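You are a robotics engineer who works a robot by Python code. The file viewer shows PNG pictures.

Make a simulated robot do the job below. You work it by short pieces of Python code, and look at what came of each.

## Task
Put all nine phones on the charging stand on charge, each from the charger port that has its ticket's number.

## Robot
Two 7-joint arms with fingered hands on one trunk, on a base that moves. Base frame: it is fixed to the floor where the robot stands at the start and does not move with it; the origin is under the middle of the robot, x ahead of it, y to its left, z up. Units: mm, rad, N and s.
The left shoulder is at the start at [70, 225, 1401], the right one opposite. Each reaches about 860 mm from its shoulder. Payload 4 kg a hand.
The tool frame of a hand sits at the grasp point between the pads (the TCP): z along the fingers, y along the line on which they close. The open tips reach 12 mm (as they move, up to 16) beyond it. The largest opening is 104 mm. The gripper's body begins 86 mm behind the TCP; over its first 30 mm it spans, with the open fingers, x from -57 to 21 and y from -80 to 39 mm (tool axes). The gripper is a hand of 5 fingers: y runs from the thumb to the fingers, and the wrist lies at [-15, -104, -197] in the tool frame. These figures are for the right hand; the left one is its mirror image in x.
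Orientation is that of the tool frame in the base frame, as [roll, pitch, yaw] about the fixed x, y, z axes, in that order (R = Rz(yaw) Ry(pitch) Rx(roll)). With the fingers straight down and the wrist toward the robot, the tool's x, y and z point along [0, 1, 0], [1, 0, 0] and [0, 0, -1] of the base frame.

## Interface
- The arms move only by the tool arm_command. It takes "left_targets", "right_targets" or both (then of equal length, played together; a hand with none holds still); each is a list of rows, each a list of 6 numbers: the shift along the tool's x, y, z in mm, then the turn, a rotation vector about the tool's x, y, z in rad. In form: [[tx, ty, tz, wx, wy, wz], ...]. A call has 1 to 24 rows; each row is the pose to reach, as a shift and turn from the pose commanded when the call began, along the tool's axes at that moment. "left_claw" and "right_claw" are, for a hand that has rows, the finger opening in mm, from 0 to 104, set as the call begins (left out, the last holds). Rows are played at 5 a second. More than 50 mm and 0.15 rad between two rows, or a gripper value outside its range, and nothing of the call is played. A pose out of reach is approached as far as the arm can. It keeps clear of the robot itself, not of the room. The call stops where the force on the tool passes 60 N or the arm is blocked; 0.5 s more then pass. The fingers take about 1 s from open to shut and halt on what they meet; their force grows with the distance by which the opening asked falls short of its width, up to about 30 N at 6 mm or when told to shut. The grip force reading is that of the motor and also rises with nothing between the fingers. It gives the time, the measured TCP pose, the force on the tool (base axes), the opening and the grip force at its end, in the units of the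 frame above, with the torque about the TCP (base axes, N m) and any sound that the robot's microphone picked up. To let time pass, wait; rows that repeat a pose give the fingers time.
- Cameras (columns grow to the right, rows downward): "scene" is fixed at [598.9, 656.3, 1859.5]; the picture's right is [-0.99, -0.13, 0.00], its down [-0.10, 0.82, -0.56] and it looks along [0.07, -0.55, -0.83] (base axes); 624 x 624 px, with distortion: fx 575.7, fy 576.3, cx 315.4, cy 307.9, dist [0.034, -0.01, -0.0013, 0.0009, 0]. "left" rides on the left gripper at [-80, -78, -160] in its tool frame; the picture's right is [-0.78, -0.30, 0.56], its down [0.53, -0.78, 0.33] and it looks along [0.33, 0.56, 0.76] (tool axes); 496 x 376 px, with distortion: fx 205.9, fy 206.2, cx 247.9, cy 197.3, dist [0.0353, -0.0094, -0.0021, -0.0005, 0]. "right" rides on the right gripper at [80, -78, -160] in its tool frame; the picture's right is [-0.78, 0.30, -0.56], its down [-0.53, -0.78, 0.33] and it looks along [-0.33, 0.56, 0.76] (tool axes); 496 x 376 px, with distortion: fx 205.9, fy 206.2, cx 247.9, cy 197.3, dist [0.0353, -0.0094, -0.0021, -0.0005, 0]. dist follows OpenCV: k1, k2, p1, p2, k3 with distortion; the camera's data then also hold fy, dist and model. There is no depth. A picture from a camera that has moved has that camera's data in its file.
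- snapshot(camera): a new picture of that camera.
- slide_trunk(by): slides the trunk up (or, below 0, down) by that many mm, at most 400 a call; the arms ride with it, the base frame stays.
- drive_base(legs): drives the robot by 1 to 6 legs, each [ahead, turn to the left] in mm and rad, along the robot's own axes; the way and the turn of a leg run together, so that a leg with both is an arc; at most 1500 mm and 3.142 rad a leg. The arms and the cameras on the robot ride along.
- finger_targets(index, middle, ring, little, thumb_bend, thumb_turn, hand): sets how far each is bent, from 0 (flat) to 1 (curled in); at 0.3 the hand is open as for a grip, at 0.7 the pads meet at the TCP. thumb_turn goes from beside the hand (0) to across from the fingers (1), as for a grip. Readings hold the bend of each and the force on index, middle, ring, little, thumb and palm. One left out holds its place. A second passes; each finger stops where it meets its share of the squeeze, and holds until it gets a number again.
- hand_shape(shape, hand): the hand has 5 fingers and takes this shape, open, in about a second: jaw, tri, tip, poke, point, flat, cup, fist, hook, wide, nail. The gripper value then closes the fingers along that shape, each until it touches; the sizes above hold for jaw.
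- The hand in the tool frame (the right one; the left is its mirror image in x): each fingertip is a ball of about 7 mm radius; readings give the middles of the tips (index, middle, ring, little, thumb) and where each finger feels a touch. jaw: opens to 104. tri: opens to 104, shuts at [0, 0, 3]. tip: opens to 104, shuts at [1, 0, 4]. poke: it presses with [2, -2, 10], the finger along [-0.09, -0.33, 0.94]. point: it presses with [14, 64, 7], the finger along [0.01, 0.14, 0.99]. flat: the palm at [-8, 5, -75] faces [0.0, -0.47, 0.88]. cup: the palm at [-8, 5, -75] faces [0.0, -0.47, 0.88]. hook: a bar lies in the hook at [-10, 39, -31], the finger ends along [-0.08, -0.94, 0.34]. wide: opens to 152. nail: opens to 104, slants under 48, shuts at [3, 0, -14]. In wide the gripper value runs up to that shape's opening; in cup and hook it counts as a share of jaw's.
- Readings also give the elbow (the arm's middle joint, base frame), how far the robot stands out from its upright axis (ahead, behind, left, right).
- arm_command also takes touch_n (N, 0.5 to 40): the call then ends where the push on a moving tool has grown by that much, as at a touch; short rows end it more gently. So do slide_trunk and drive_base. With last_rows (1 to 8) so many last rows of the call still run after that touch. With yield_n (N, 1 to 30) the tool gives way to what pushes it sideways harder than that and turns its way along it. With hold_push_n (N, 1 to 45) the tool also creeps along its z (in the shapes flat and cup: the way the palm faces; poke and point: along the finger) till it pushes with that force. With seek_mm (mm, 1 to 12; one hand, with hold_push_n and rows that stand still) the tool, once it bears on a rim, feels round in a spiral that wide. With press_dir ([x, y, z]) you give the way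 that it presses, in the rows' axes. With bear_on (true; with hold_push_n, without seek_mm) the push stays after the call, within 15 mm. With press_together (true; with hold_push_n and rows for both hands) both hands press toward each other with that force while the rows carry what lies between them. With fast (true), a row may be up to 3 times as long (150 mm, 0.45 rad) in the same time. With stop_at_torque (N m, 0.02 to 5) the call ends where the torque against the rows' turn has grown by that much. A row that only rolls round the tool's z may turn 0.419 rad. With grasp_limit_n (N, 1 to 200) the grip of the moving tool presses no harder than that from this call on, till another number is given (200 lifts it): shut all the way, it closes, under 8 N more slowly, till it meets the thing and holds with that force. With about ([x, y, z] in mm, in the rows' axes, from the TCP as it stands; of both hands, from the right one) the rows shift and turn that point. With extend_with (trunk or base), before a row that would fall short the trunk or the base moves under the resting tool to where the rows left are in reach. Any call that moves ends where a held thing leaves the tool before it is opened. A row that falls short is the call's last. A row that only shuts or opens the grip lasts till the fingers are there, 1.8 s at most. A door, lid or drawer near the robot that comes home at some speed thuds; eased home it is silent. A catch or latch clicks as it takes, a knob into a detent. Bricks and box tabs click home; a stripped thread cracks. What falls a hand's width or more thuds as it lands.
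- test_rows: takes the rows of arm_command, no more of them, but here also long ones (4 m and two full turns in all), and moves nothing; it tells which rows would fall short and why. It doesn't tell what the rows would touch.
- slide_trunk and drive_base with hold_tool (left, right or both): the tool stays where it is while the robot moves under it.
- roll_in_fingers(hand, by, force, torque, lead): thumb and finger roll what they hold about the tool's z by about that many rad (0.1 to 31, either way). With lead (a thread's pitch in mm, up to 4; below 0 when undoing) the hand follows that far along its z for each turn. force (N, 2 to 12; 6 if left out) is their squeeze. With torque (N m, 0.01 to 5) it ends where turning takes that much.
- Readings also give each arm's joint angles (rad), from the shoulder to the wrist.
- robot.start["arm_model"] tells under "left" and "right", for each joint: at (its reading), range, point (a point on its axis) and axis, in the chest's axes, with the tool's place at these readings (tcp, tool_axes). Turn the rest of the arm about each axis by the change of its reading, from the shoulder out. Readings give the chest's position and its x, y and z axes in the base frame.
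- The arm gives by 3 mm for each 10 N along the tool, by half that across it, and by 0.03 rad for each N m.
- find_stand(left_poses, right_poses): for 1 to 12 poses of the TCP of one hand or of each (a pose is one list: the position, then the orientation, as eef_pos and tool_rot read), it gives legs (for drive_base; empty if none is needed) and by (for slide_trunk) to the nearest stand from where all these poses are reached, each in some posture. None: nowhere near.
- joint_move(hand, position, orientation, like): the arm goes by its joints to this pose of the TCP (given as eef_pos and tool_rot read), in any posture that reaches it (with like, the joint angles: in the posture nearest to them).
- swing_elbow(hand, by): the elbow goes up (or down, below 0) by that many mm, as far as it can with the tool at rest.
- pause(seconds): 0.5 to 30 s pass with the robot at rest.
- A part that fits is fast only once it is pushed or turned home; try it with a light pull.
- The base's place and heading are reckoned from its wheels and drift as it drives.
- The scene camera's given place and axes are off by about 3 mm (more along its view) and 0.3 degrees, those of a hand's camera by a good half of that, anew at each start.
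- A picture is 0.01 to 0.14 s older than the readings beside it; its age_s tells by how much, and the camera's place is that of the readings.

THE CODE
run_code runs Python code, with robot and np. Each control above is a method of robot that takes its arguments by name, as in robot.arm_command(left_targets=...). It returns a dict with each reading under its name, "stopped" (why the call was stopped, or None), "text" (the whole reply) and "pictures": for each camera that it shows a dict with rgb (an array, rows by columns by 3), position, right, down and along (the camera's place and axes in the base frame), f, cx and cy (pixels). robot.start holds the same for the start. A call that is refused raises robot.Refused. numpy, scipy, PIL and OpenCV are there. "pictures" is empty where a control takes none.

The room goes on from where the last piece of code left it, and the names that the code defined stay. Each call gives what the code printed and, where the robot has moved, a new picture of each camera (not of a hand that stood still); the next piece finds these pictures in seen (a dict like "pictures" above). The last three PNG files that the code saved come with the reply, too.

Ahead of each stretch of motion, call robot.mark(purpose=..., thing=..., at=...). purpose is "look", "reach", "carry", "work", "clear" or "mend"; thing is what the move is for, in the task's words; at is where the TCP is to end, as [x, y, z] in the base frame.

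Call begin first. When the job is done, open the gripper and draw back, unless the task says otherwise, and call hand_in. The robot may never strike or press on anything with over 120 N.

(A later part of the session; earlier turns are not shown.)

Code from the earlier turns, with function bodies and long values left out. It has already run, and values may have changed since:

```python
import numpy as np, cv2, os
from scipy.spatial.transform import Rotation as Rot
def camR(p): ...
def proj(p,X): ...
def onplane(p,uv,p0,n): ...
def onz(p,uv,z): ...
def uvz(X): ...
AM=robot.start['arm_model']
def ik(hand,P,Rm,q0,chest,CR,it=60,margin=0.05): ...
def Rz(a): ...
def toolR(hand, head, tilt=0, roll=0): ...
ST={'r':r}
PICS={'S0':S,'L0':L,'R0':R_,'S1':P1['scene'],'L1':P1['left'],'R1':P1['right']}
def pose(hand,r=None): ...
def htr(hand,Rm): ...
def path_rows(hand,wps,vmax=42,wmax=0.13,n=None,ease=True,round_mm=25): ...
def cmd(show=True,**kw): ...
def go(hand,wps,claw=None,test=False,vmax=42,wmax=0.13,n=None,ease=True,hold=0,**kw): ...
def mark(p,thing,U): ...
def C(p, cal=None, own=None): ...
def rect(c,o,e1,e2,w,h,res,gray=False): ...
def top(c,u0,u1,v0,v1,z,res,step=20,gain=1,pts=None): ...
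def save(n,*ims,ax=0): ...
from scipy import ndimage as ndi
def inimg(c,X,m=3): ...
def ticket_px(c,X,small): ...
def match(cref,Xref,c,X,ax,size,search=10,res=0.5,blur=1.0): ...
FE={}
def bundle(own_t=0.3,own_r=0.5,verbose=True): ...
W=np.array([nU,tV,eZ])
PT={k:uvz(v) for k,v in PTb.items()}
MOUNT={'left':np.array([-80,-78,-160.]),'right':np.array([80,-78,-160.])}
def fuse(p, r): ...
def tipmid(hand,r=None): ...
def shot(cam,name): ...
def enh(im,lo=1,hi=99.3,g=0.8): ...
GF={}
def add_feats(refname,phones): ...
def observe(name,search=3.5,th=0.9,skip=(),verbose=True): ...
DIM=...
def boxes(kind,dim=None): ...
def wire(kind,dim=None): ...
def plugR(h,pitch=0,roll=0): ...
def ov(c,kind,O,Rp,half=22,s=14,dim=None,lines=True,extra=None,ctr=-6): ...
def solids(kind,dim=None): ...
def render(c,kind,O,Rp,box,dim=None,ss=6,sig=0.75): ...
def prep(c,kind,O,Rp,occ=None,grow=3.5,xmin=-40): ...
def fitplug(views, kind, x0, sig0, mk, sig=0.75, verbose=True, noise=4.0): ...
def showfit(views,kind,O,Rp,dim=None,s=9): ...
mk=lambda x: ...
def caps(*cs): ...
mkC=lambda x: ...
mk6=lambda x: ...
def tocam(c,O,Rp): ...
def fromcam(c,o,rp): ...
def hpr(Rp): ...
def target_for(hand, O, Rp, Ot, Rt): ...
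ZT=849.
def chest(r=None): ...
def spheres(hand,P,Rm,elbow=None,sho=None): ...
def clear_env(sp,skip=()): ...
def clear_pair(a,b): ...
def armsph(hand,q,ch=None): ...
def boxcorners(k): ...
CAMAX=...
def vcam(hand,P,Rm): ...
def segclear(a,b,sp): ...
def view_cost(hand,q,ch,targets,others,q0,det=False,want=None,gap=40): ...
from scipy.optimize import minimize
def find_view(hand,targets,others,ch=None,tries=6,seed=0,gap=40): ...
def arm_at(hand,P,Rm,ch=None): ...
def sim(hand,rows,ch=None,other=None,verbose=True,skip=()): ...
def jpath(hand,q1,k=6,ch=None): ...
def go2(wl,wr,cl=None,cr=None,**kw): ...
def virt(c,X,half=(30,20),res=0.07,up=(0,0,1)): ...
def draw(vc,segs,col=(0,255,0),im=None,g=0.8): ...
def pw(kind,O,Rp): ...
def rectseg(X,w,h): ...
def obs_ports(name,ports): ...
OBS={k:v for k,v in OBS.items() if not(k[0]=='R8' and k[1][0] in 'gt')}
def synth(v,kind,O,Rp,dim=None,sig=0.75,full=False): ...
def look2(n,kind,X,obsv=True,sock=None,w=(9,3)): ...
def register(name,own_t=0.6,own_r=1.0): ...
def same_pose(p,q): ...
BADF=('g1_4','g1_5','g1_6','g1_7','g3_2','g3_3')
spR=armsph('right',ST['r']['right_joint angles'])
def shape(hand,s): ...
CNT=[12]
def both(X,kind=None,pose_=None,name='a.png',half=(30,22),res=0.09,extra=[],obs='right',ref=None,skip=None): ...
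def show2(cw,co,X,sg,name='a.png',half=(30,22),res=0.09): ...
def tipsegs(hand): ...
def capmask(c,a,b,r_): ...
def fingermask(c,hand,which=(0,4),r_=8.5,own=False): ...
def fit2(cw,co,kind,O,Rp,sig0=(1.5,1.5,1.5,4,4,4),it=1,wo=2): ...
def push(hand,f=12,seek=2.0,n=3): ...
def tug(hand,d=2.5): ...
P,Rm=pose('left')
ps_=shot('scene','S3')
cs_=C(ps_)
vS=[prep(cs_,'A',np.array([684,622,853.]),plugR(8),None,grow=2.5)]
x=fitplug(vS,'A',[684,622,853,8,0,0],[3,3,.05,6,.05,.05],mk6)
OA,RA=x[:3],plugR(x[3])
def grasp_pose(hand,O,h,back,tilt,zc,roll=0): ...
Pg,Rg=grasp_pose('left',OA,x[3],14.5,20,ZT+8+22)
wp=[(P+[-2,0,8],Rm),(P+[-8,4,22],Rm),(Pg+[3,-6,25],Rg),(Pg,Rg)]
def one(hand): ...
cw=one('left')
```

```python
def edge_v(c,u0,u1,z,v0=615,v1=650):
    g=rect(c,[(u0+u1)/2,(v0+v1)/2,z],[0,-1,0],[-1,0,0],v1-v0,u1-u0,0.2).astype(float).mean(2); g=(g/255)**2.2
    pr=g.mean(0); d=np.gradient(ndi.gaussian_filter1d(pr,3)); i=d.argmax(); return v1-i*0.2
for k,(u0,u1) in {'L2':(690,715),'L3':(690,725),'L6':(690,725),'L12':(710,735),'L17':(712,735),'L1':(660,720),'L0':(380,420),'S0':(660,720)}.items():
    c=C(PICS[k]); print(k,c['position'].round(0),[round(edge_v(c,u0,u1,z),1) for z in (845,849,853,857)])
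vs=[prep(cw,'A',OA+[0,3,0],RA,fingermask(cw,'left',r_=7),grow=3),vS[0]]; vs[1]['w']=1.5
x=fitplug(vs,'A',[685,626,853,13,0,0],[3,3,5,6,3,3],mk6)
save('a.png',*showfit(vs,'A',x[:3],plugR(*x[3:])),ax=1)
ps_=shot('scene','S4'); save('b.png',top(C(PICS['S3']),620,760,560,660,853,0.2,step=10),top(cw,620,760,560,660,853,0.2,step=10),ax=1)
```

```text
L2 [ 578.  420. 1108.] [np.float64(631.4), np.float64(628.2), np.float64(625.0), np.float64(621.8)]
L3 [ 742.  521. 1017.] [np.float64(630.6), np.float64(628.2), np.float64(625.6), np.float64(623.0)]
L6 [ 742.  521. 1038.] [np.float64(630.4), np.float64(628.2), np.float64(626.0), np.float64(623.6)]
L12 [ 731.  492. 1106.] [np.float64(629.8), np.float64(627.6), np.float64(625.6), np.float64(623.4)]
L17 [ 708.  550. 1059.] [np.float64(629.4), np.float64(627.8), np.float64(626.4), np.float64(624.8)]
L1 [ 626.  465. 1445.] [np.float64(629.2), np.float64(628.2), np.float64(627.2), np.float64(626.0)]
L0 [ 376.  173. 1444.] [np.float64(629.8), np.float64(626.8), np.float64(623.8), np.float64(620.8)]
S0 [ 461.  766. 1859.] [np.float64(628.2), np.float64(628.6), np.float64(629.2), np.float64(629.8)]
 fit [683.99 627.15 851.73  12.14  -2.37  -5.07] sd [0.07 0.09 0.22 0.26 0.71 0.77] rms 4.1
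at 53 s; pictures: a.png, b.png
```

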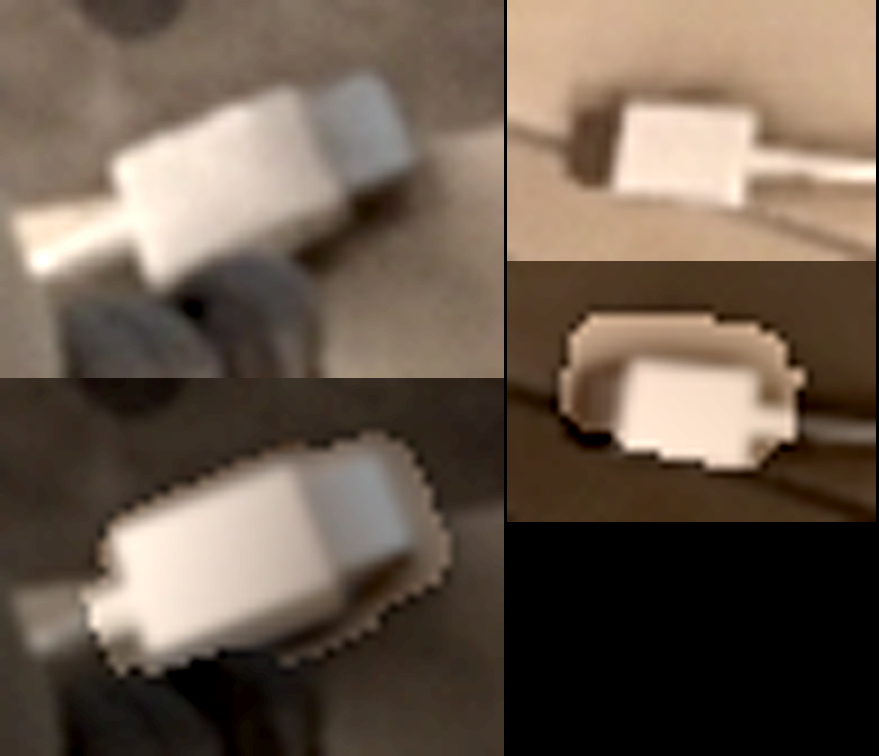

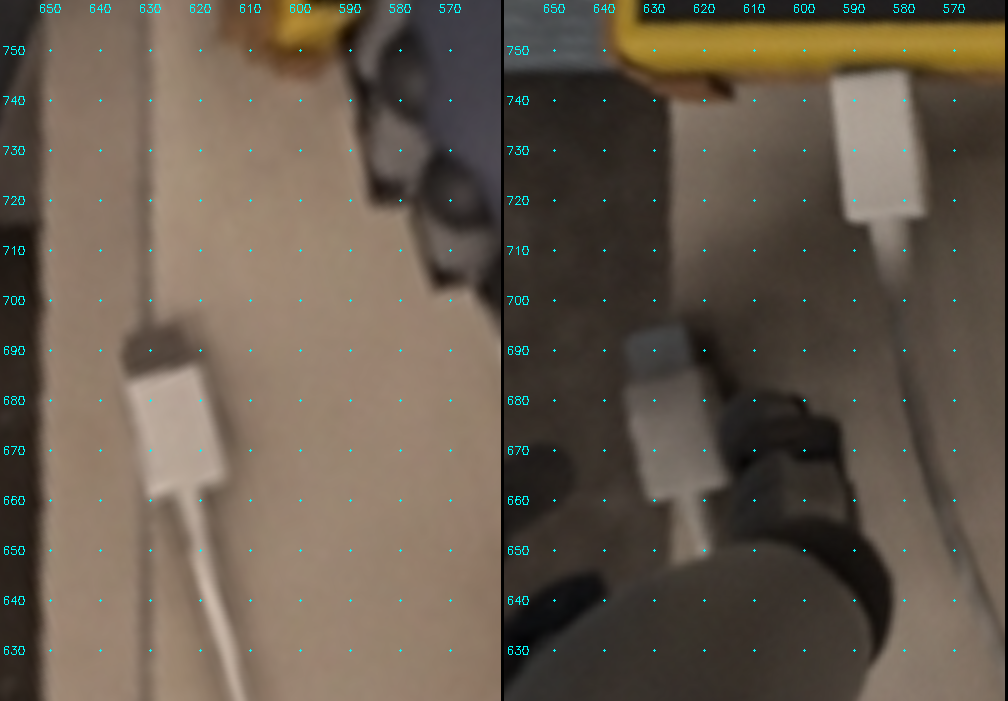

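```python
ZT=848.7
x=fitplug(vs,'A',[684,627,ZT+4,12.5,0,0],[2,2,.05,4,.1,.1],mk6); OA,RA=x[:3],plugR(x[3])
def vis_tcp(cw):
    # TCP pose that follows from the registered hand camera (without the constant mount error)
    h=cw['cam']; p=PICS[cw['name']]; own=p.get('own',np.zeros(6)); Rc=camR(p)@W.T
    pos=uvz(p['position'])+Rc.T@own[:3]; Rc=Rot.from_rotvec(own[3:]/1000).as_matrix().T@Rc
    u,s,vt=np.linalg.svd(Rc.T@CAMAX[h]); Rm=u@vt
    return pos-Rm@MOUNT[h],Rm
def bias(cw): return pose(cw['cam'])[0]-vis_tcp(cw)[0]   # reading minus vision
b=bias(cw); print('bias',b)
Pg,Rg=grasp_pose('left',OA,x[3],14.5,20,ZT+7.5); Pg=Pg+b
mark('reach','USB-A plug of the cable of phone 3',Pg)
def rows_to(hand,poses): return [path_rows(hand,[p],n=1)[0] for p in poses]
r=cmd(left_targets=rows_to('left',[(Pg+[0,0,dz],Rg) for dz in (18,13,9,6,4.5,3,1.5,0,-1.5,-3)]),touch_n=2)
print(r.get('left_touch'),Pg)
cw=one('left'); print('vis',vis_tcp(cw)[0])
save('a.png',ov(cw,'A',OA,RA,35,9,extra=tipsegs('left')),ov(cw,'A',OA,RA,35,9,lines=False),ax=1)
```

```text
fit [684.15 627.11 852.67  11.65  -0.01  -0.05] sd [0.06 0.07 0.05 0.21 0.1  0.11] rms 4.1
bias [-0.22 -0.63 -0.8 ]
t 54.9 stopped stopped in row 8 (left hand): the force on the tool changed by as much as was asked; the commanded pose now lies on the row's line, as far along as the tool got
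  left P [669.3 623.9 862.3] h/t/r [11.9 19.8  0.1] F [-0.5 -0.9  1.4] w 25.6 g 0.0 tips [-0.2, 19.4, 3.0] [0.2, -20.6, 3.2] ff [0.1, 0.0, 0.0, 0.1, 0.8, 0.1] elb [ 396.  709. 1138.] q [ 0.47  0.48 -1.16  1.5   0.05 -1.74  2.72]
  >> left joints allow a turn about the tool's z of: [6.283, -1.396] | stopped in row 8 (left hand): the force on the tool changed by as much as was asked; the commanded pose now lies on the row's line, as far along as the tool got
[None, None, None, None, [5.7, -21.9, 10.4]] [668.66 623.64 858.21]
L18 own [-0.26 -0.07 -0.47 -0.16 -0.18 -0.18] rms px 0.13
vis [668.94 623.79 862.64]
at 55 s; pictures: scene, left, a.png
```

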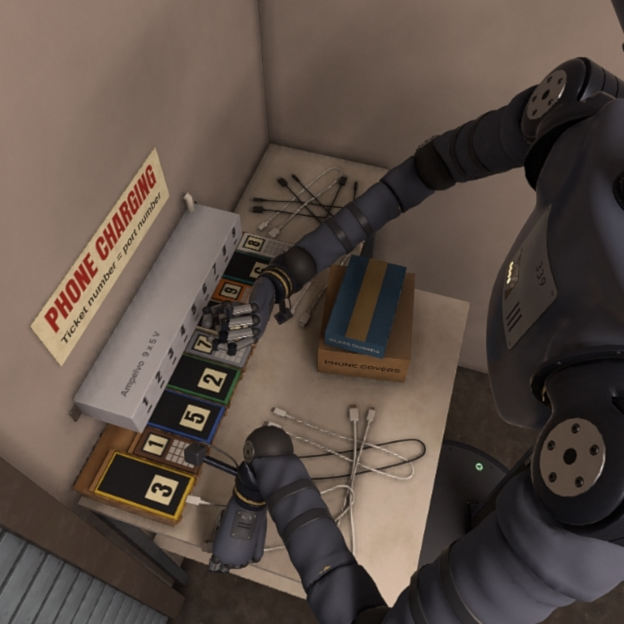

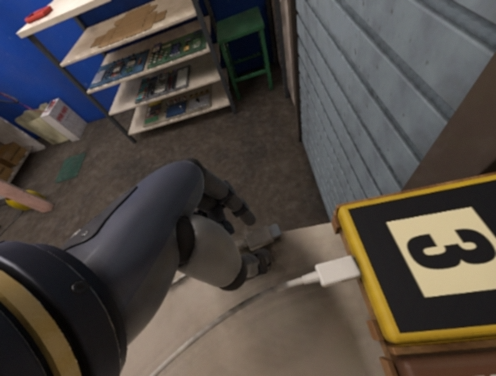

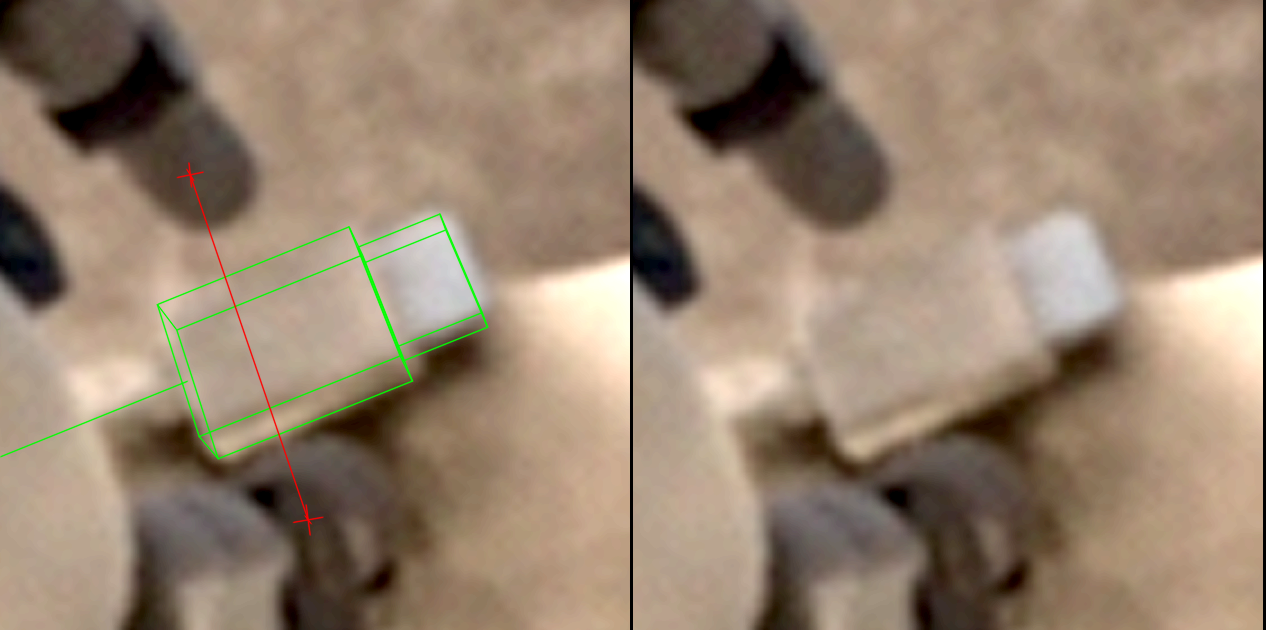

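```python
mark('work','grip the USB-A plug of phone 3',pose('left')[0])
r=cmd(left_targets=[[0.]*6]*2,left_claw=0,grasp_limit_n=10)
print(r.get('left_touch'))
cw=one('left'); print('vis',vis_tcp(cw)[0])
save('a.png',ov(cw,'A',OA,RA,35,9,extra=tipsegs('left')),ov(cw,'A',OA,RA,35,9,lines=False),ax=1)
```

```text
t 56.2 stopped None
  left P [669.6 624.3 862.7] h/t/r [12.  20.   0.2] F [-0.7  0.8  2.6] w 10.1 g 10.4 tips [-1.3, 10.4, 4.0] [-0.7, -14.8, 3.1] ff [9.3, 0.1, 0.1, 0.0, 8.8, 0.1] elb [ 397.  710. 1137.] q [ 0.48  0.48 -1.16  1.5   0.05 -1.74  2.72]
  >> left joints allow a turn about the tool's z of: [6.283, -1.396]
[[-1.2, 5.2, 6.3], None, None, None, [-0.4, -11.5, 4.5]]
L19 own [-0.23 -0.21 -0.48 -0.14 -0.17 -0.24] rms px 0.14
vis [669.1  624.08 863.1 ]
at 56 s; pictures: scene, left, a.png
```

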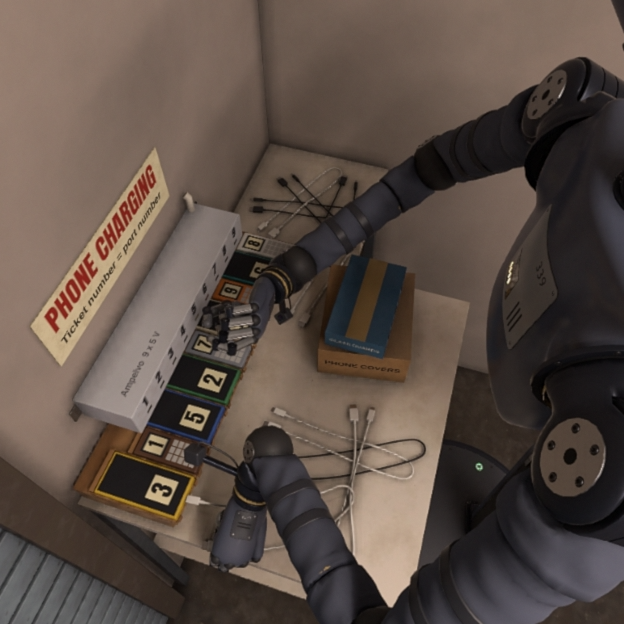

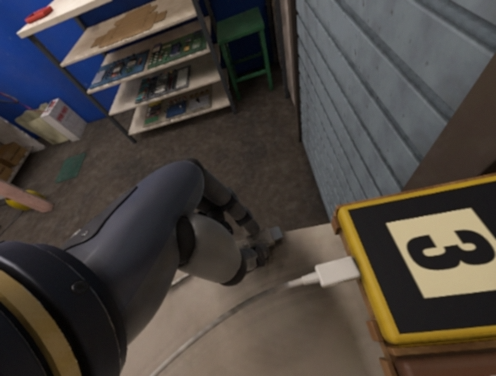

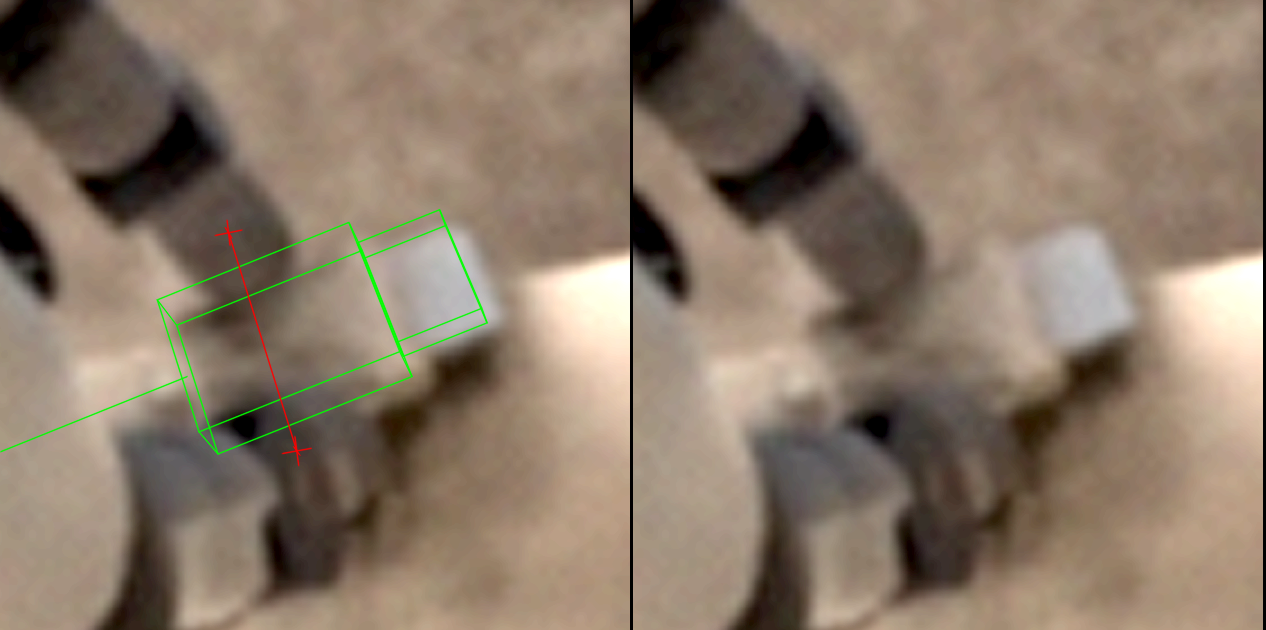

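```python
OA2,RA2,vs=fit2(cw,None,'A',OA+[0.8,-2,0],RA,sig0=(1.5,1.5,0.05,3,0.3,0.3))
INH=tocam(cw,OA2,RA2)
PORT={i:PT['port%d'%i].copy() for i in range(1,10)}; print(PORT[3])
Tp=target_for('left',OA2,RA2,PORT[3]-[9.5+8,0,0],np.eye(3)); print(Tp[0],htr('left',Tp[1]))
q,e,spL=arm_at('left',*Tp); print(q,e)
def local_view(hand,targets,others,gap=35,ch=None,q0=None):
    ch=ch or chest(); qn=np.array(ST['r'][hand+'_joint angles']); q0=qn if q0 is None else q0; rg=np.array(AM[hand]['range'])
    f=lambda q:view_cost(hand,q,ch,targets,others,qn,gap=gap)+1.5*((q-qn)**2).sum()
    best=None; rng=np.random.default_rng(1)
    for i in range(5):
        s=minimize(f,q0+(0 if i==0 else rng.normal(0,0.25,7)),method='SLSQP',bounds=rg,options=dict(maxiter=80,eps=2e-3))
        if best is None or s.fun<best.fun: best=s
    q=best.x; c_,info,P,Rm,el=view_cost(hand,q,ch,targets,others,qn,True,gap=gap); print('%.1f'%c_,q.round(2),'P',P.round(0),'cam',vcam(hand,P,Rm)['position'].round(0),'elb',el.round(0),info)
    return P,Rm
Tv=local_view('right',[PORT[3]-[10,0,0]],[spL])
```

```text
fit [686.86 625.92 852.66  11.96   0.1   -0.01] sd [0.1  0.15 0.05 0.44 0.3  0.3 ] rms 3.5
[826.93 390.72 994.26]
[ 792.19  392.7  1004.34] [ 0.08 19.9   0.21]
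[ 0.84 -0.1  -1.2   1.15  0.07 -1.95  2.51] 0.013750132161456732
8.6 [ 0.38  0.56 -0.81  1.25  0.39  1.01 -0.79] P [ 854.  251. 1121.] cam [736. 203. 973.] elb [ 469.  -38. 1140.] {'env': ('stand', np.float64(27.058768776004747)), 'v': [(205, -5, 66, [45.0, 40.0], 33, 10)]}
at 56 s; pictures: none, as the robot has not moved
```

```python
def sim2(rl,rr,ch=None):
    ch=ch or chest(); qs={h:np.array(ST['r'][h+'_joint angles']) for h in('left','right')}; worst={}
    for i in range(len(rl)):
        sp={}
        for h,rw in(('left',rl[i]),('right',rr[i])):
            P0_,R0_=pose(h); qs[h],e=ik(h,P0_+R0_@np.array(rw[:3]),R0_@Rot.from_rotvec(rw[3:]).as_matrix(),qs[h],ch[0],ch[1],margin=0.0); sp[h]=armsph(h,qs[h],ch)
            for k,v in list(clear_env(sp[h]).items())+[('ik',-e)]:
                k=h[0]+':'+k
                if k not in worst or v<worst[k][0]: worst[k]=(round(float(v),1),i)
        v=clear_pair(sp['left'],sp['right'])
        if 'pair' not in worst or v<worst['pair'][0]: worst['pair']=(round(float(v),1),i)
    print(len(rl),'rows',{k:v for k,v in worst.items() if v[0]<40},qs['left'].round(2),qs['right'].round(2)); return worst
P,Rm=pose('left')
wl=[(P+[0,-2,14],Rm),(P+[3,-20,60],Rm),(np.array([730,500,985.]),toolR('left',5,20)),(Tp[0]-[14,-8,0],Tp[1]),Tp]
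rl=path_rows('left',wl,vmax=28); rr=path_rows('right',[Tv],n=7); rr+=[rr[-1]]*(len(rl)-len(rr))
w_=sim2(rl,rr); print(robot.test_rows(left_targets=rl,right_targets=rr)['text'])
```

```text
14 rows {'l:table': (15.9, 0), 'l:stand': (39.0, 4), 'l:charger': (24.8, 13), 'l:ik': (-0.3, 6), 'r:stand': (21.3, 3), 'r:charger': (26.1, 4), 'r:blue': (31.4, 4), 'r:ik': (-0.1, 13), 'pair': (33.1, 13)} [ 0.96 -0.07 -1.4   1.15  0.33 -1.92  2.65] [ 0.37  0.55 -0.79  1.25  0.37  1.01 -0.78]
every row is in reach
left fingertips at the last pose, as now bent (base frame): [[854.0, 245.0, 1001.0], [825.0, 237.0, 1050.0], [806.0, 238.0, 1051.0], [793.0, 239.0, 1053.0], [849.0, 222.0, 1002.0]]
right fingertips at the last pose, as now bent (base frame): [[868.0, 99.0, 1126.0], [840.0, 72.0, 1114.0], [832.0, 58.0, 1122.0], [825.0, 50.0, 1128.0], [876.0, 72.0, 1105.0]]
at 56 s; pictures: scene
```

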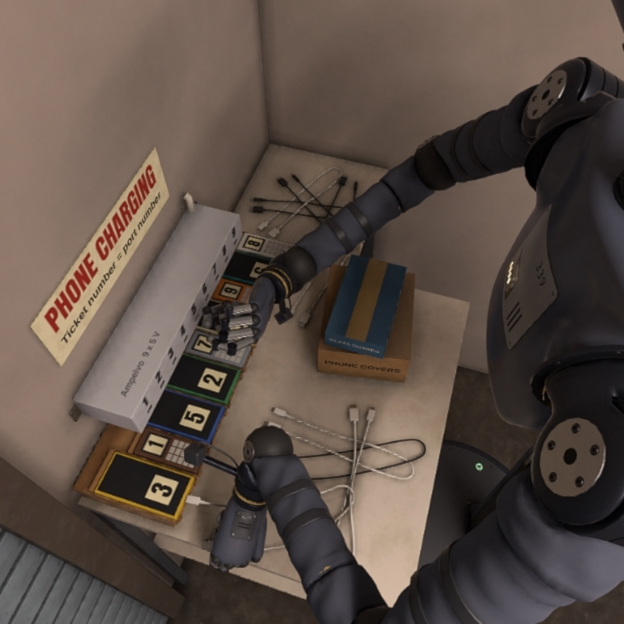

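```python
mark('carry','USB-A plug of phone 3 to port 3',Tp[0])
r=cmd(left_targets=rl,right_targets=rr,grasp_limit_n=20); print(r.get('left_touch'))
CNT[0]+=1; n=CNT[0]; pw_=shot('left','L%d'%n); po=shot('right','R%d'%n)
observe(pw_['name'],skip=BADF); register(pw_['name']); obs_ports(po['name'],(2,4,5)); register(po['name'])
cw,co=C(pw_),C(po); Oh,Rh=fromcam(cw,*INH); print(Oh,hpr(Rh))
show2(cw,co,Oh-[2,0,0],pw('A',Oh,Rh)+rectseg(PORT[3],13,5.5),half=(33,24),res=0.1)
```

```text
t 59.5 stopped None
  left P [ 789.4  391.4 1006.3] h/t/r [-0.  19.9  0.1] F [ 0.4 -0.3  0.2] w 7.4 g 9.1 tips [-2.8, 3.1, 2.1] [1.0, -10.5, 0.5] ff [5.0, 0.1, 0.0, 0.0, 5.1, 0.0] elb [ 550.  550. 1223.] q [ 0.99 -0.06 -1.44  1.17  0.39 -1.92  2.69]
  right P [ 854.1  250.1 1120.3] h/t/r [-150.6 -108.6  -38. ] F [-0.   0.6  0.1] w 19.8 g 0.0 tips [2.9, 16.8, -14.7] [1.9, -17.6, -14.3] ff [0.0, 0.0, 0.0, 0.0, 0.0, 0.1] elb [ 464.  -35. 1137.] q [ 0.36  0.55 -0.78  1.26  0.36  1.   -0.77]
  >> left joints allow a turn about the tool's z of: [6.283, -0.698] | right joints allow a turn about the tool's z of: [2.967, -2.443]
[[2.3, 2.1, 8.5], None, None, None, [5.7, -11.4, 8.3]]
L20 17 feats; shift [-0.94 -0.38] [0.88 0.99]
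L20 own [ 0.5  -0.07  1.3   0.25  0.43 -0.63] rms px 0.83
R20 2 [ 0.   -2.4   1.64] 53
R20 4 [ 0.   -1.04  0.24] 61
R20 5 [ 0.   -1.25  0.16] 29
R20 own [ 0.17 -0.22 -0.07  6.73 -1.98 -0.85] rms px 0.74
[808.16 390.55 994.23] [0.05 0.1  0.  ]
at 60 s; pictures: scene, right, left, a.png
```

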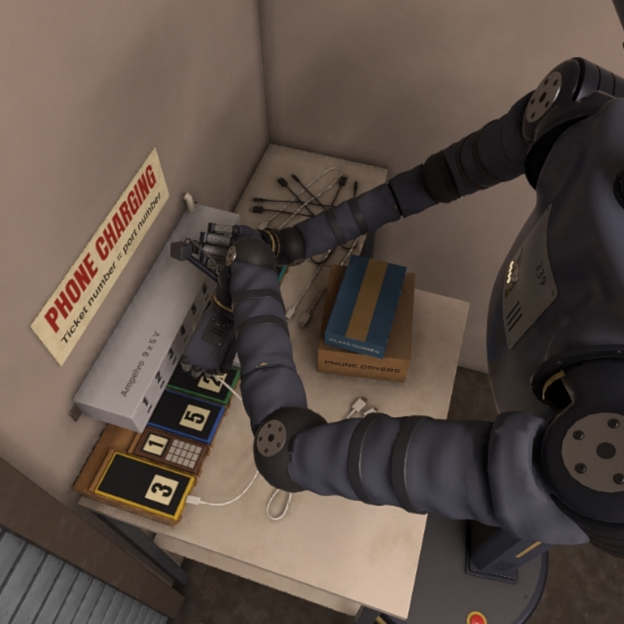

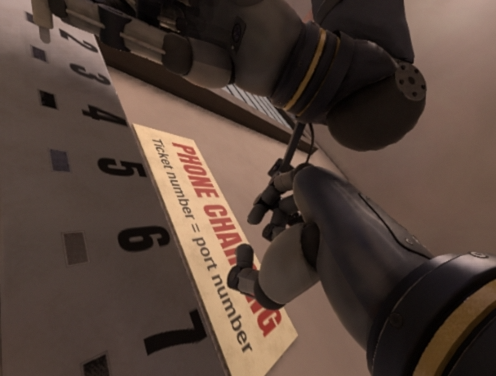

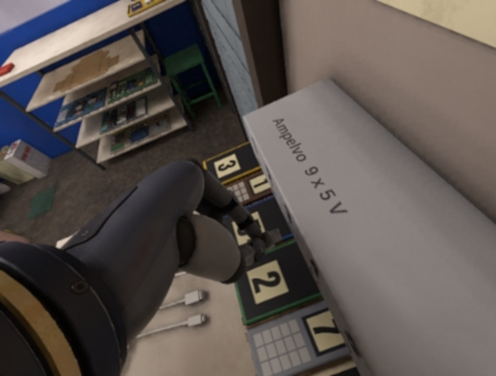

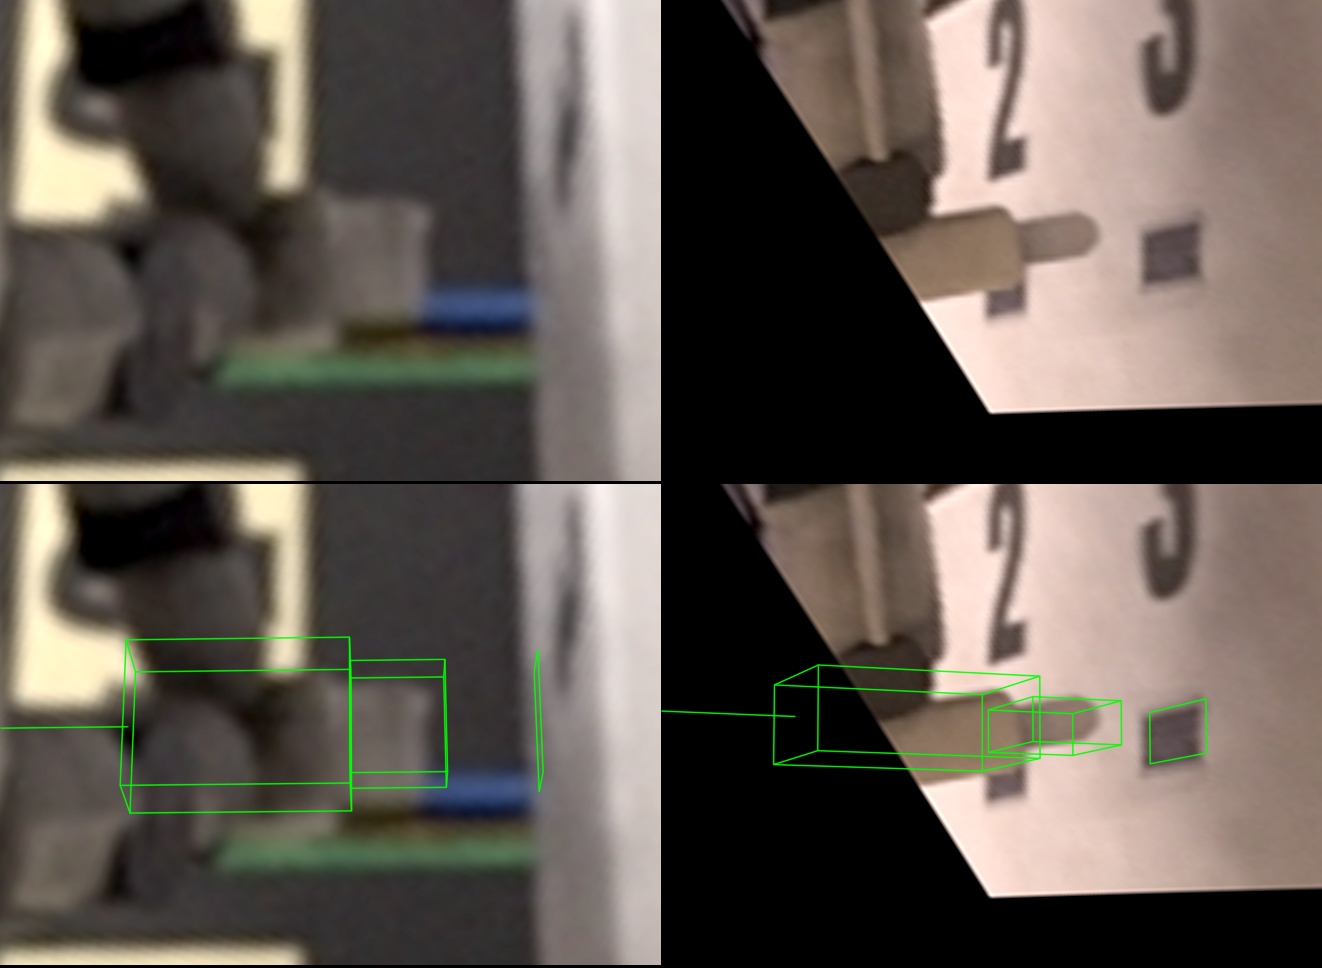

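```python
DF={}
def add_digits(ref,ids):
    c=C(PICS[ref])
    for i in ids:
        X=PORT[i]+[0,0,25]; f='d%d'%i
        if f in DF: continue
        DF[f]=dict(ref=ref,px=proj(c,X)[0]); PT[f]=X.copy(); OBS[(ref,f)]=DF[f]['px']
def obs_digits(name,ids,search=4,th=0.9):
    c=C(PICS[name])
    for i in ids:
        f='d%d'%i
        if f not in DF or DF[f]['ref']==name or not inimg(c,PT[f]): continue
        cr=C(PICS[DF[f]['ref']]); Xr=onplane(cr,DF[f]['px'],PT[f],[1,0,0])
        m=match(cr,Xr,c,PT[f],'x',(22,26),search=search,res=0.25,blur=1.2)
        if m is not None and m[2]>th: OBS[(name,f)]=m[0]; print(name,f,(m[1]-PT[f]).round(2),round(m[2],2))
add_digits('R8',(1,2,3,4,5))
po=PICS['R20']; po.pop('own',None); OBS={k:v for k,v in OBS.items() if k[0]!='R20'}
obs_digits('R20',(3,4,5)); obs_ports('R20',(3,4,5,6)); register('R20')
pw_=PICS['L20']; pw_.pop('own',None); OBS={k:v for k,v in OBS.items() if k[0]!='L20'}
c=C(pw_)
observe('L20',skip=BADF+tuple(f for f in list(GF)+list(FE) if f[1] in '15'))
for (k,f),uv in OBS.items():
    if k=='L20': print(f,(onz(c,uv,PT[f][2])-PT[f]).round(1),end='; ')
register('L20')
cw,co=C(pw_),C(po)
save('b.png',enh(rect(co,[PORT[3][0],330,1005],[0,-1,0],[0,0,-1],260,60,0.2)),top(cw,735,830,270,620,913.2,0.27))
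Oh2,Rh2,vs=fit2(cw,co,'A',np.array([807,389.5,993.3]),plugR(-2,11,0),sig0=(2,2,2,5,5,5),it=2,wo=1)
show2(cw,co,Oh-[2,0,0],pw('A',Oh2,Rh2)+rectseg(PORT[3],13,5.5),half=(33,24),res=0.1)
```

```text
R20 d3 [ 0.   -1.8  -0.19] 0.92
R20 d4 [ 0.   -1.03  0.12] 0.99
R20 3 [ 0.   -1.39  0.13] 54
R20 4 [ 0.   -1.04  0.24] 61
R20 5 [ 0.   -1.25  0.16] 29
R20 6 [ 0.   -0.26  0.08] 25
R20 own [ 0.35 -0.43 -0.7   0.13 -0.08 -0.21] rms px 0.28
L20 14 feats; shift [-0.97 -0.43] [0.84 1.07]
g3_0 [-0.8  0.2  0. ]; g3_1 [-1.2  1.1  0. ]; g3_4 [-0.5  0.5  0. ]; g2_1 [-0.9 -0.2  0. ]; g2_3 [-0.5 -0.2  0. ]; g2_4 [-0.8 -0.1  0. ]; g7_0 [-1.1 -1.   0. ]; g7_1 [-0.5 -0.4  0. ]; g7_5 [-2.6 -2.7  0. ]; g7_6 [0.4 0.4 0. ]; g7_7 [-3.1 -2.7  0. ]; t3 [-0.7  0.4  0. ]; t2 [-0.5 -0.5  0. ]; t7 [-0.8 -0.8  0. ]; L20 own [ 0.52 -0.09  1.31  0.23  0.46 -0.61] rms px 0.87
 fit [805.23 387.71 992.43   0.73  12.82  -8.35] sd [0.04 0.07 0.02 0.27 0.12 0.19] rms 7.9
 fit [805.54 387.75 991.88   0.14  12.77 -11.99] sd [0.04 0.07 0.02 0.29 0.1  0.13] rms 8.2
at 60 s; pictures: b.png, a.png
```

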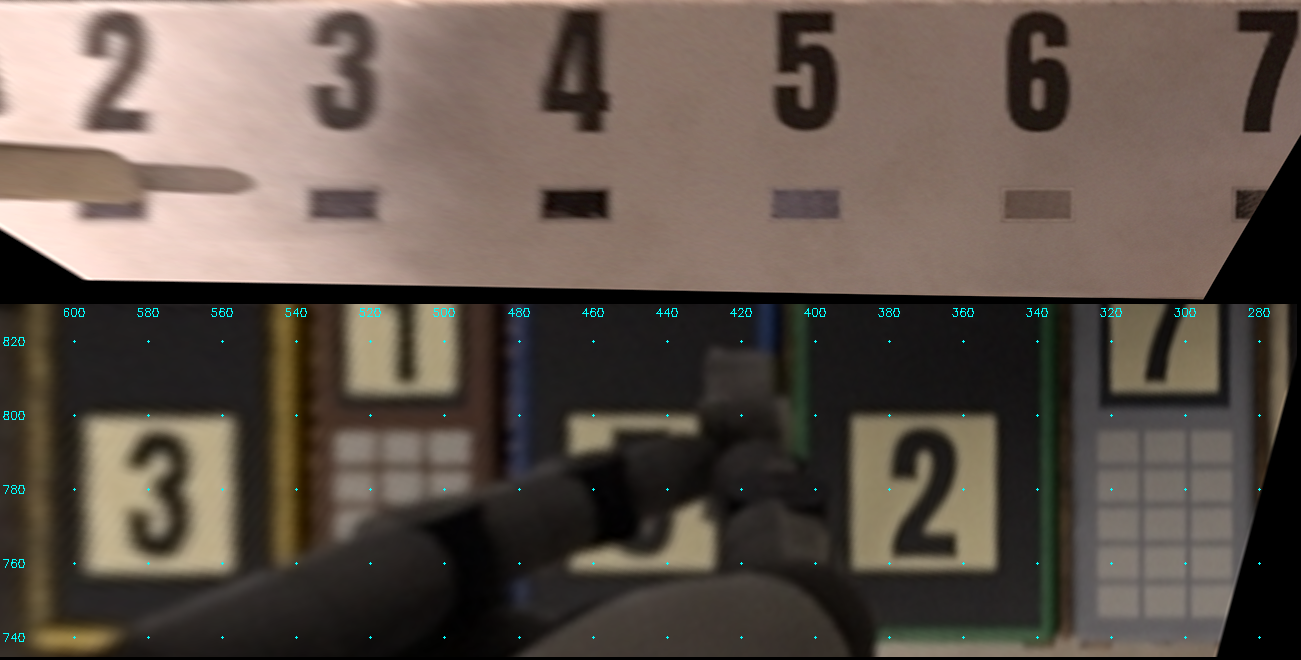

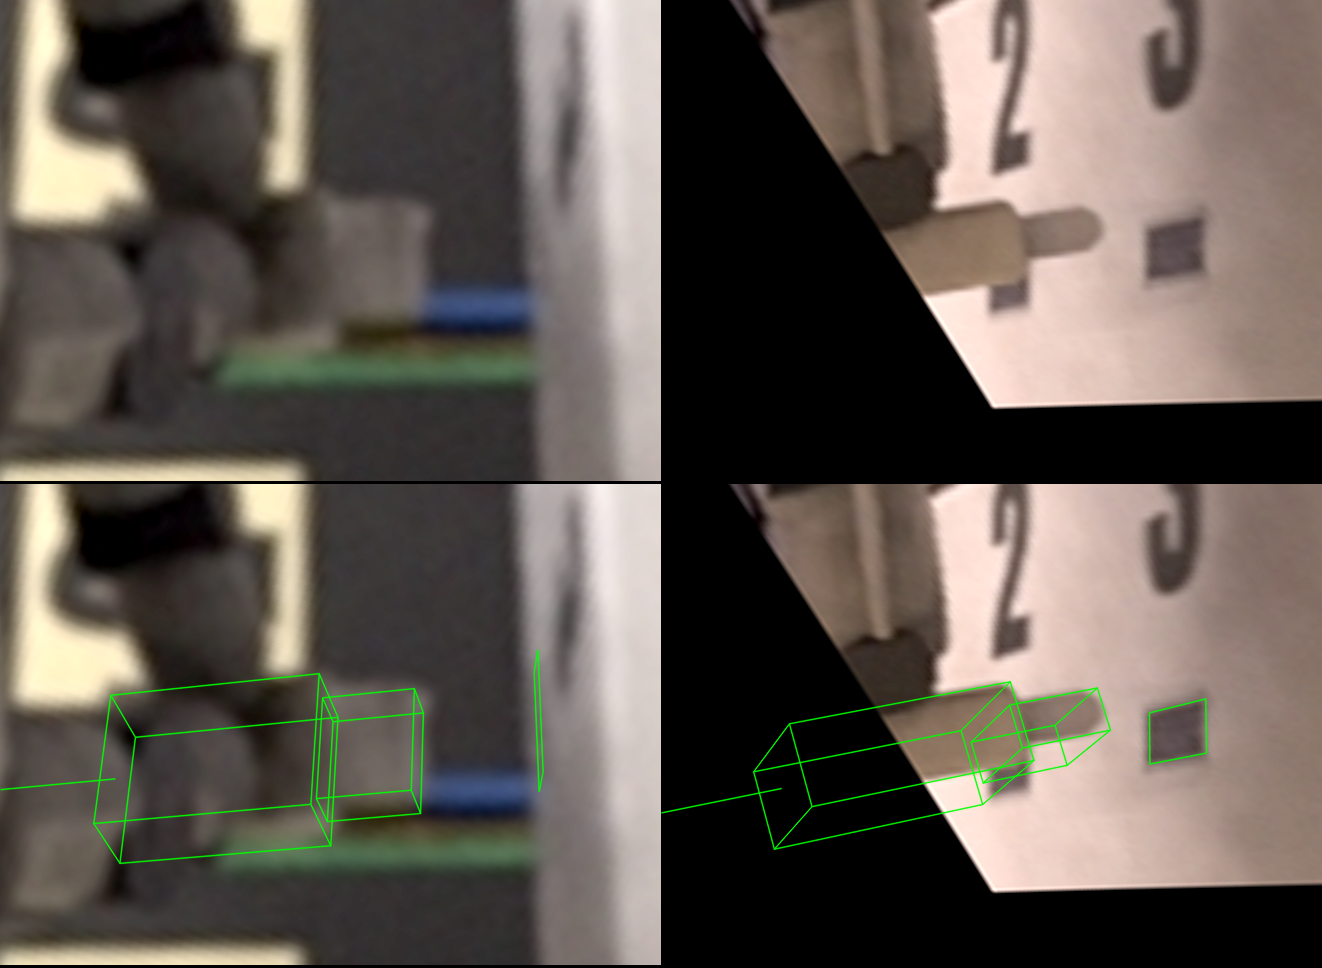

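```python
BADF=BADF+('g7_4','g7_5','g7_6','g7_7','g9_4','g9_5','g9_6','g9_7','g8_4','g8_5','g8_6','g8_7')
OBS={k:v for k,v in OBS.items() if k[1] not in BADF}
register('L20'); cw=C(PICS['L20'])
def silh(c,kind,O,Rp):
    segs=[]
    for nm,F in solids(kind)[1:]:
        cam=Rp.T@(c['position']-O); E={}
        for V,lab in F:
            if np.cross(V[1]-V[0],V[2]-V[1])@(cam-V[0])<=0: continue
            for i in range(len(V)):
                k=tuple(sorted([tuple(V[i].round(3)),tuple(V[(i+1)%len(V)].round(3))])); E[k]=E.get(k,0)+1
        segs+=[(Rp@np.array(k[0])+O,Rp@np.array(k[1])+O) for k,n_ in E.items() if n_==1 or kind!='B']
    segs.append((O-Rp[:,0]*DIM[kind]['body'][0],O-Rp[:,0]*45))
    return segs
def show3(cw,co,kind,O,Rp,extra=[],name='a.png',half=(26,18),res=0.08,X=None):
    X=O-Rp[:,0]*3 if X is None else X
    vl=virt(cw,X,half,res,up=(0,1,0) if cw['cam']=='left' else (0,-1,0)); a=[draw(vl,[])]; b=[draw(vl,extra,(255,0,0),draw(vl,silh(cw,kind,O,Rp)))]
    if co is not None:
        vr=virt(co,X,half,res); a.append(draw(vr,[])); b.append(draw(vr,extra,(255,0,0),draw(vr,silh(co,kind,O,Rp))))
        save(name,np.concatenate(a,1),np.concatenate(b,1))
    else: save(name,a[0],b[0],ax=1)
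Oh=np.array([806.7,388.2,994.6]); Rh=plugR(-4,9,2.5)
show3(cw,co,'A',Oh,Rh,rectseg(PORT[3],13,5.5))
```

```text
L20 own [ 0.54 -0.13  1.21  0.    0.27 -0.45] rms px 0.18
at 60 s; pictures: a.png
```

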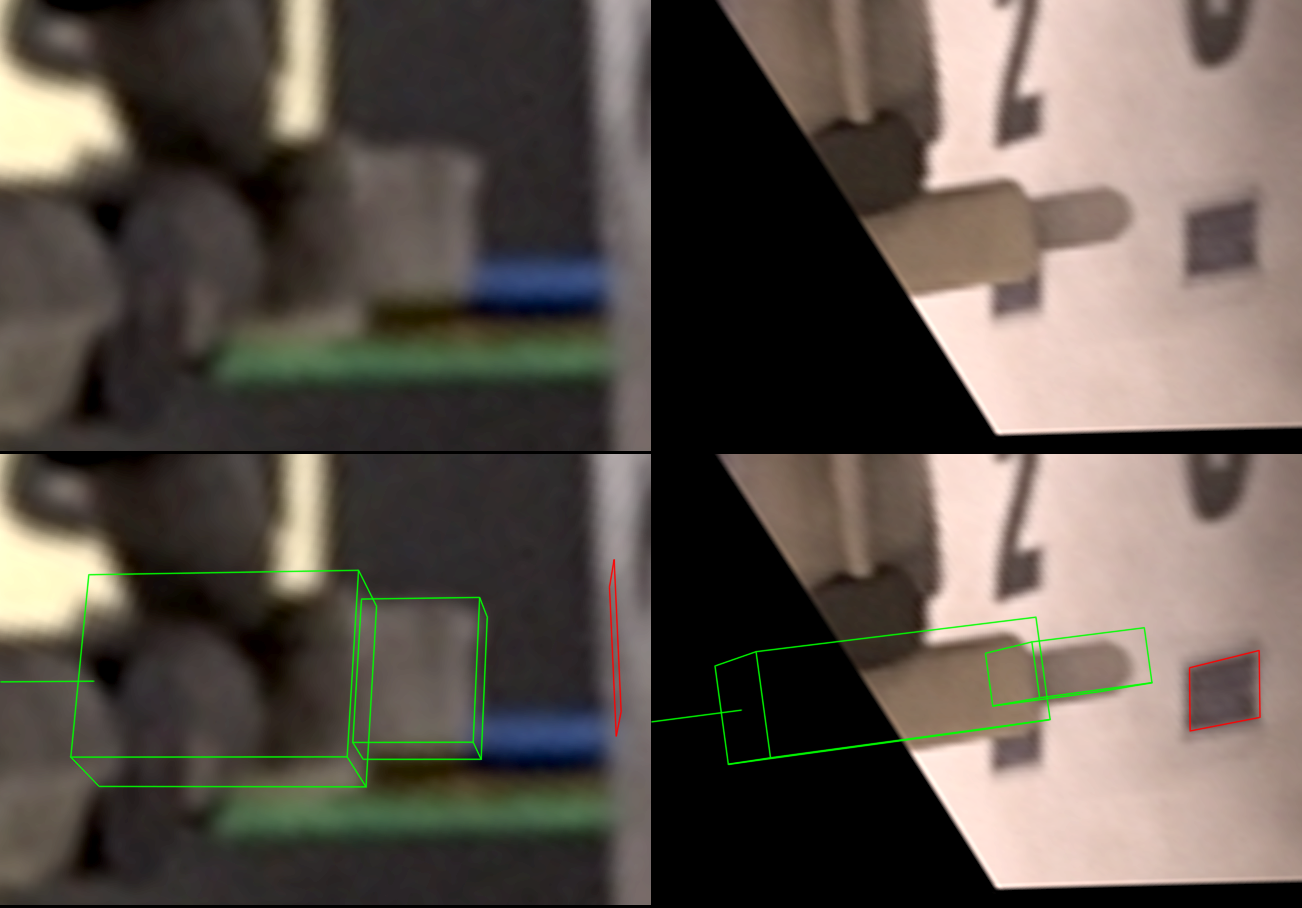

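```python
Oh=np.array([806.2,387.9,993.9]); Rh=plugR(-4,8.5,2)
INH=tocam(cw,Oh,Rh)
Ts=[target_for('left',Oh,Rh,PORT[3]-[9.5+d,0,0],np.eye(3)) for d in (7,3,1.5,0,-1,-2,-3,-4,-5,-6,-7)]
Ts[0]=target_for('left',Oh,Rh,PORT[3]-[9.5+7,1,0],plugR(-2,4,1))
rows=rows_to('left',Ts); spR=armsph('right',ST['r']['right_joint angles']); sim('left',rows,other=spR)
mark('work','USB-A plug into port 3',Ts[-1][0])
r=cmd(left_targets=rows,touch_n=2.5); print(r.get('left_touch'))
skip15=BADF+tuple(f for f in list(GF)+list(FE) if f[1] in '15')
def both(obs='right',ref=None,skip=None):
    CNT[0]+=1; n=CNT[0]; wk='left' if obs=='right' else 'right'
    pw_=shot(wk,wk[0].upper()+str(n)); po=shot(obs,obs[0].upper()+str(n))
    if ref: same_pose(po,PICS[ref])
    observe(pw_['name'],skip=skip or BADF,verbose=False); register(pw_['name'])
    return C(pw_),C(po)
cw,co=both(ref='R20',skip=skip15); Oh,Rh=fromcam(cw,*INH); print(Oh,hpr(Rh))
show3(cw,co,'A',Oh,Rh,rectseg(PORT[3],13,5.5))
```

```text
left 11 rows; q [ 1.05 -0.15 -1.36  0.92  0.49 -1.89  2.56] {'charger': (6.9, 10), 'wall': (41.9, 10), 'other': (18.9, 10), 'ikerr': (-0.1, 1)}
t 62.2 stopped stopped in row 11 (left hand): the held thing left the tool; the commanded pose is now the measured one
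  left P [ 809.2  393.6 1007.7] h/t/r [ 3.6 11.6 -1. ] F [ 0.9 -0.9  0.1] w 0.0 g 2.8 tips [-1.7, 4.6, 4.1] [1.3, -8.7, 2.7] ff [0.0, 0.0, 0.0, 0.1, 0.1, 0.0] elb [ 565.  524. 1256.] q [ 1.1  -0.14 -1.46  0.92  0.6  -1.86  2.61]
  >> left joints allow a turn about the tool's z of: [4.363, -0.524] | stopped in row 11 (left hand): the held thing left the tool; the commanded pose is now the measured one
None
L21 own [ 1.25 -0.02  0.5   0.27  1.5   0.54] rms px 0.24
[824.2  389.8  994.07] [-0.4   0.22  0.29]
at 63 s; pictures: scene, left, a.png
```

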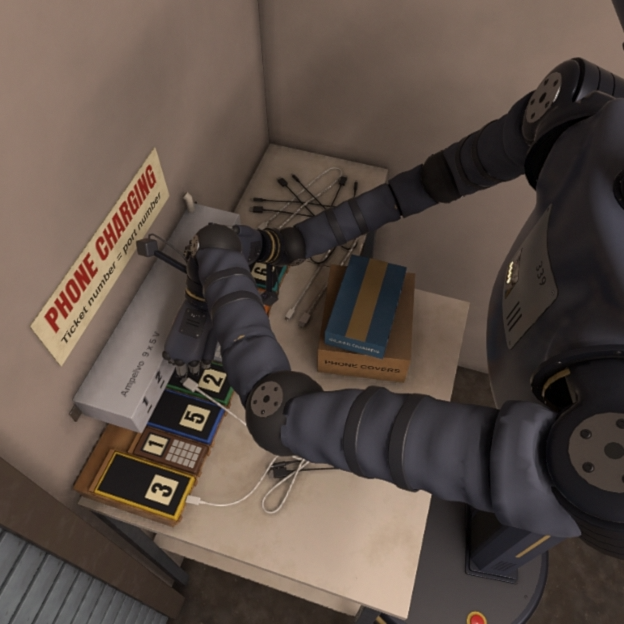

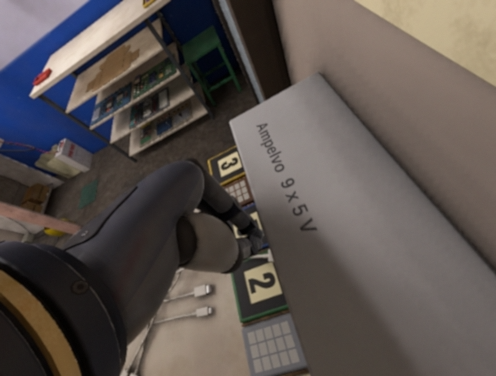

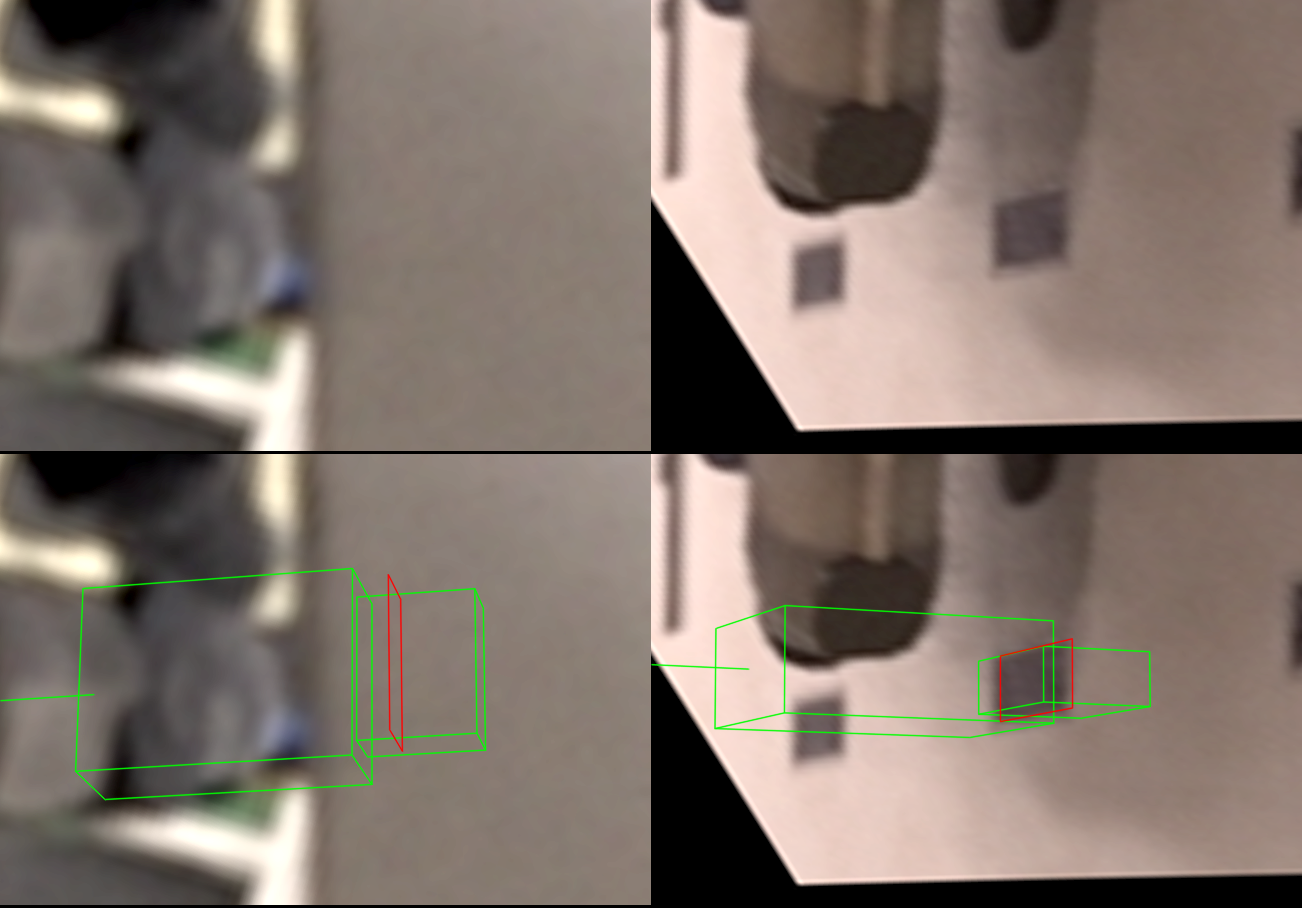

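```python
ps_=shot('scene','S5'); cs_=C(ps_)
save('a.png',top(cs_,700,860,320,480,917,0.25,step=10),top(cw,700,860,320,480,917,0.25,step=10),ax=1)
save('b.png',top(cs_,380,760,280,640,852,0.55),top(cw,380,760,280,640,852,0.55),ax=1)
```

```text
at 65 s; pictures: a.png, b.png
```

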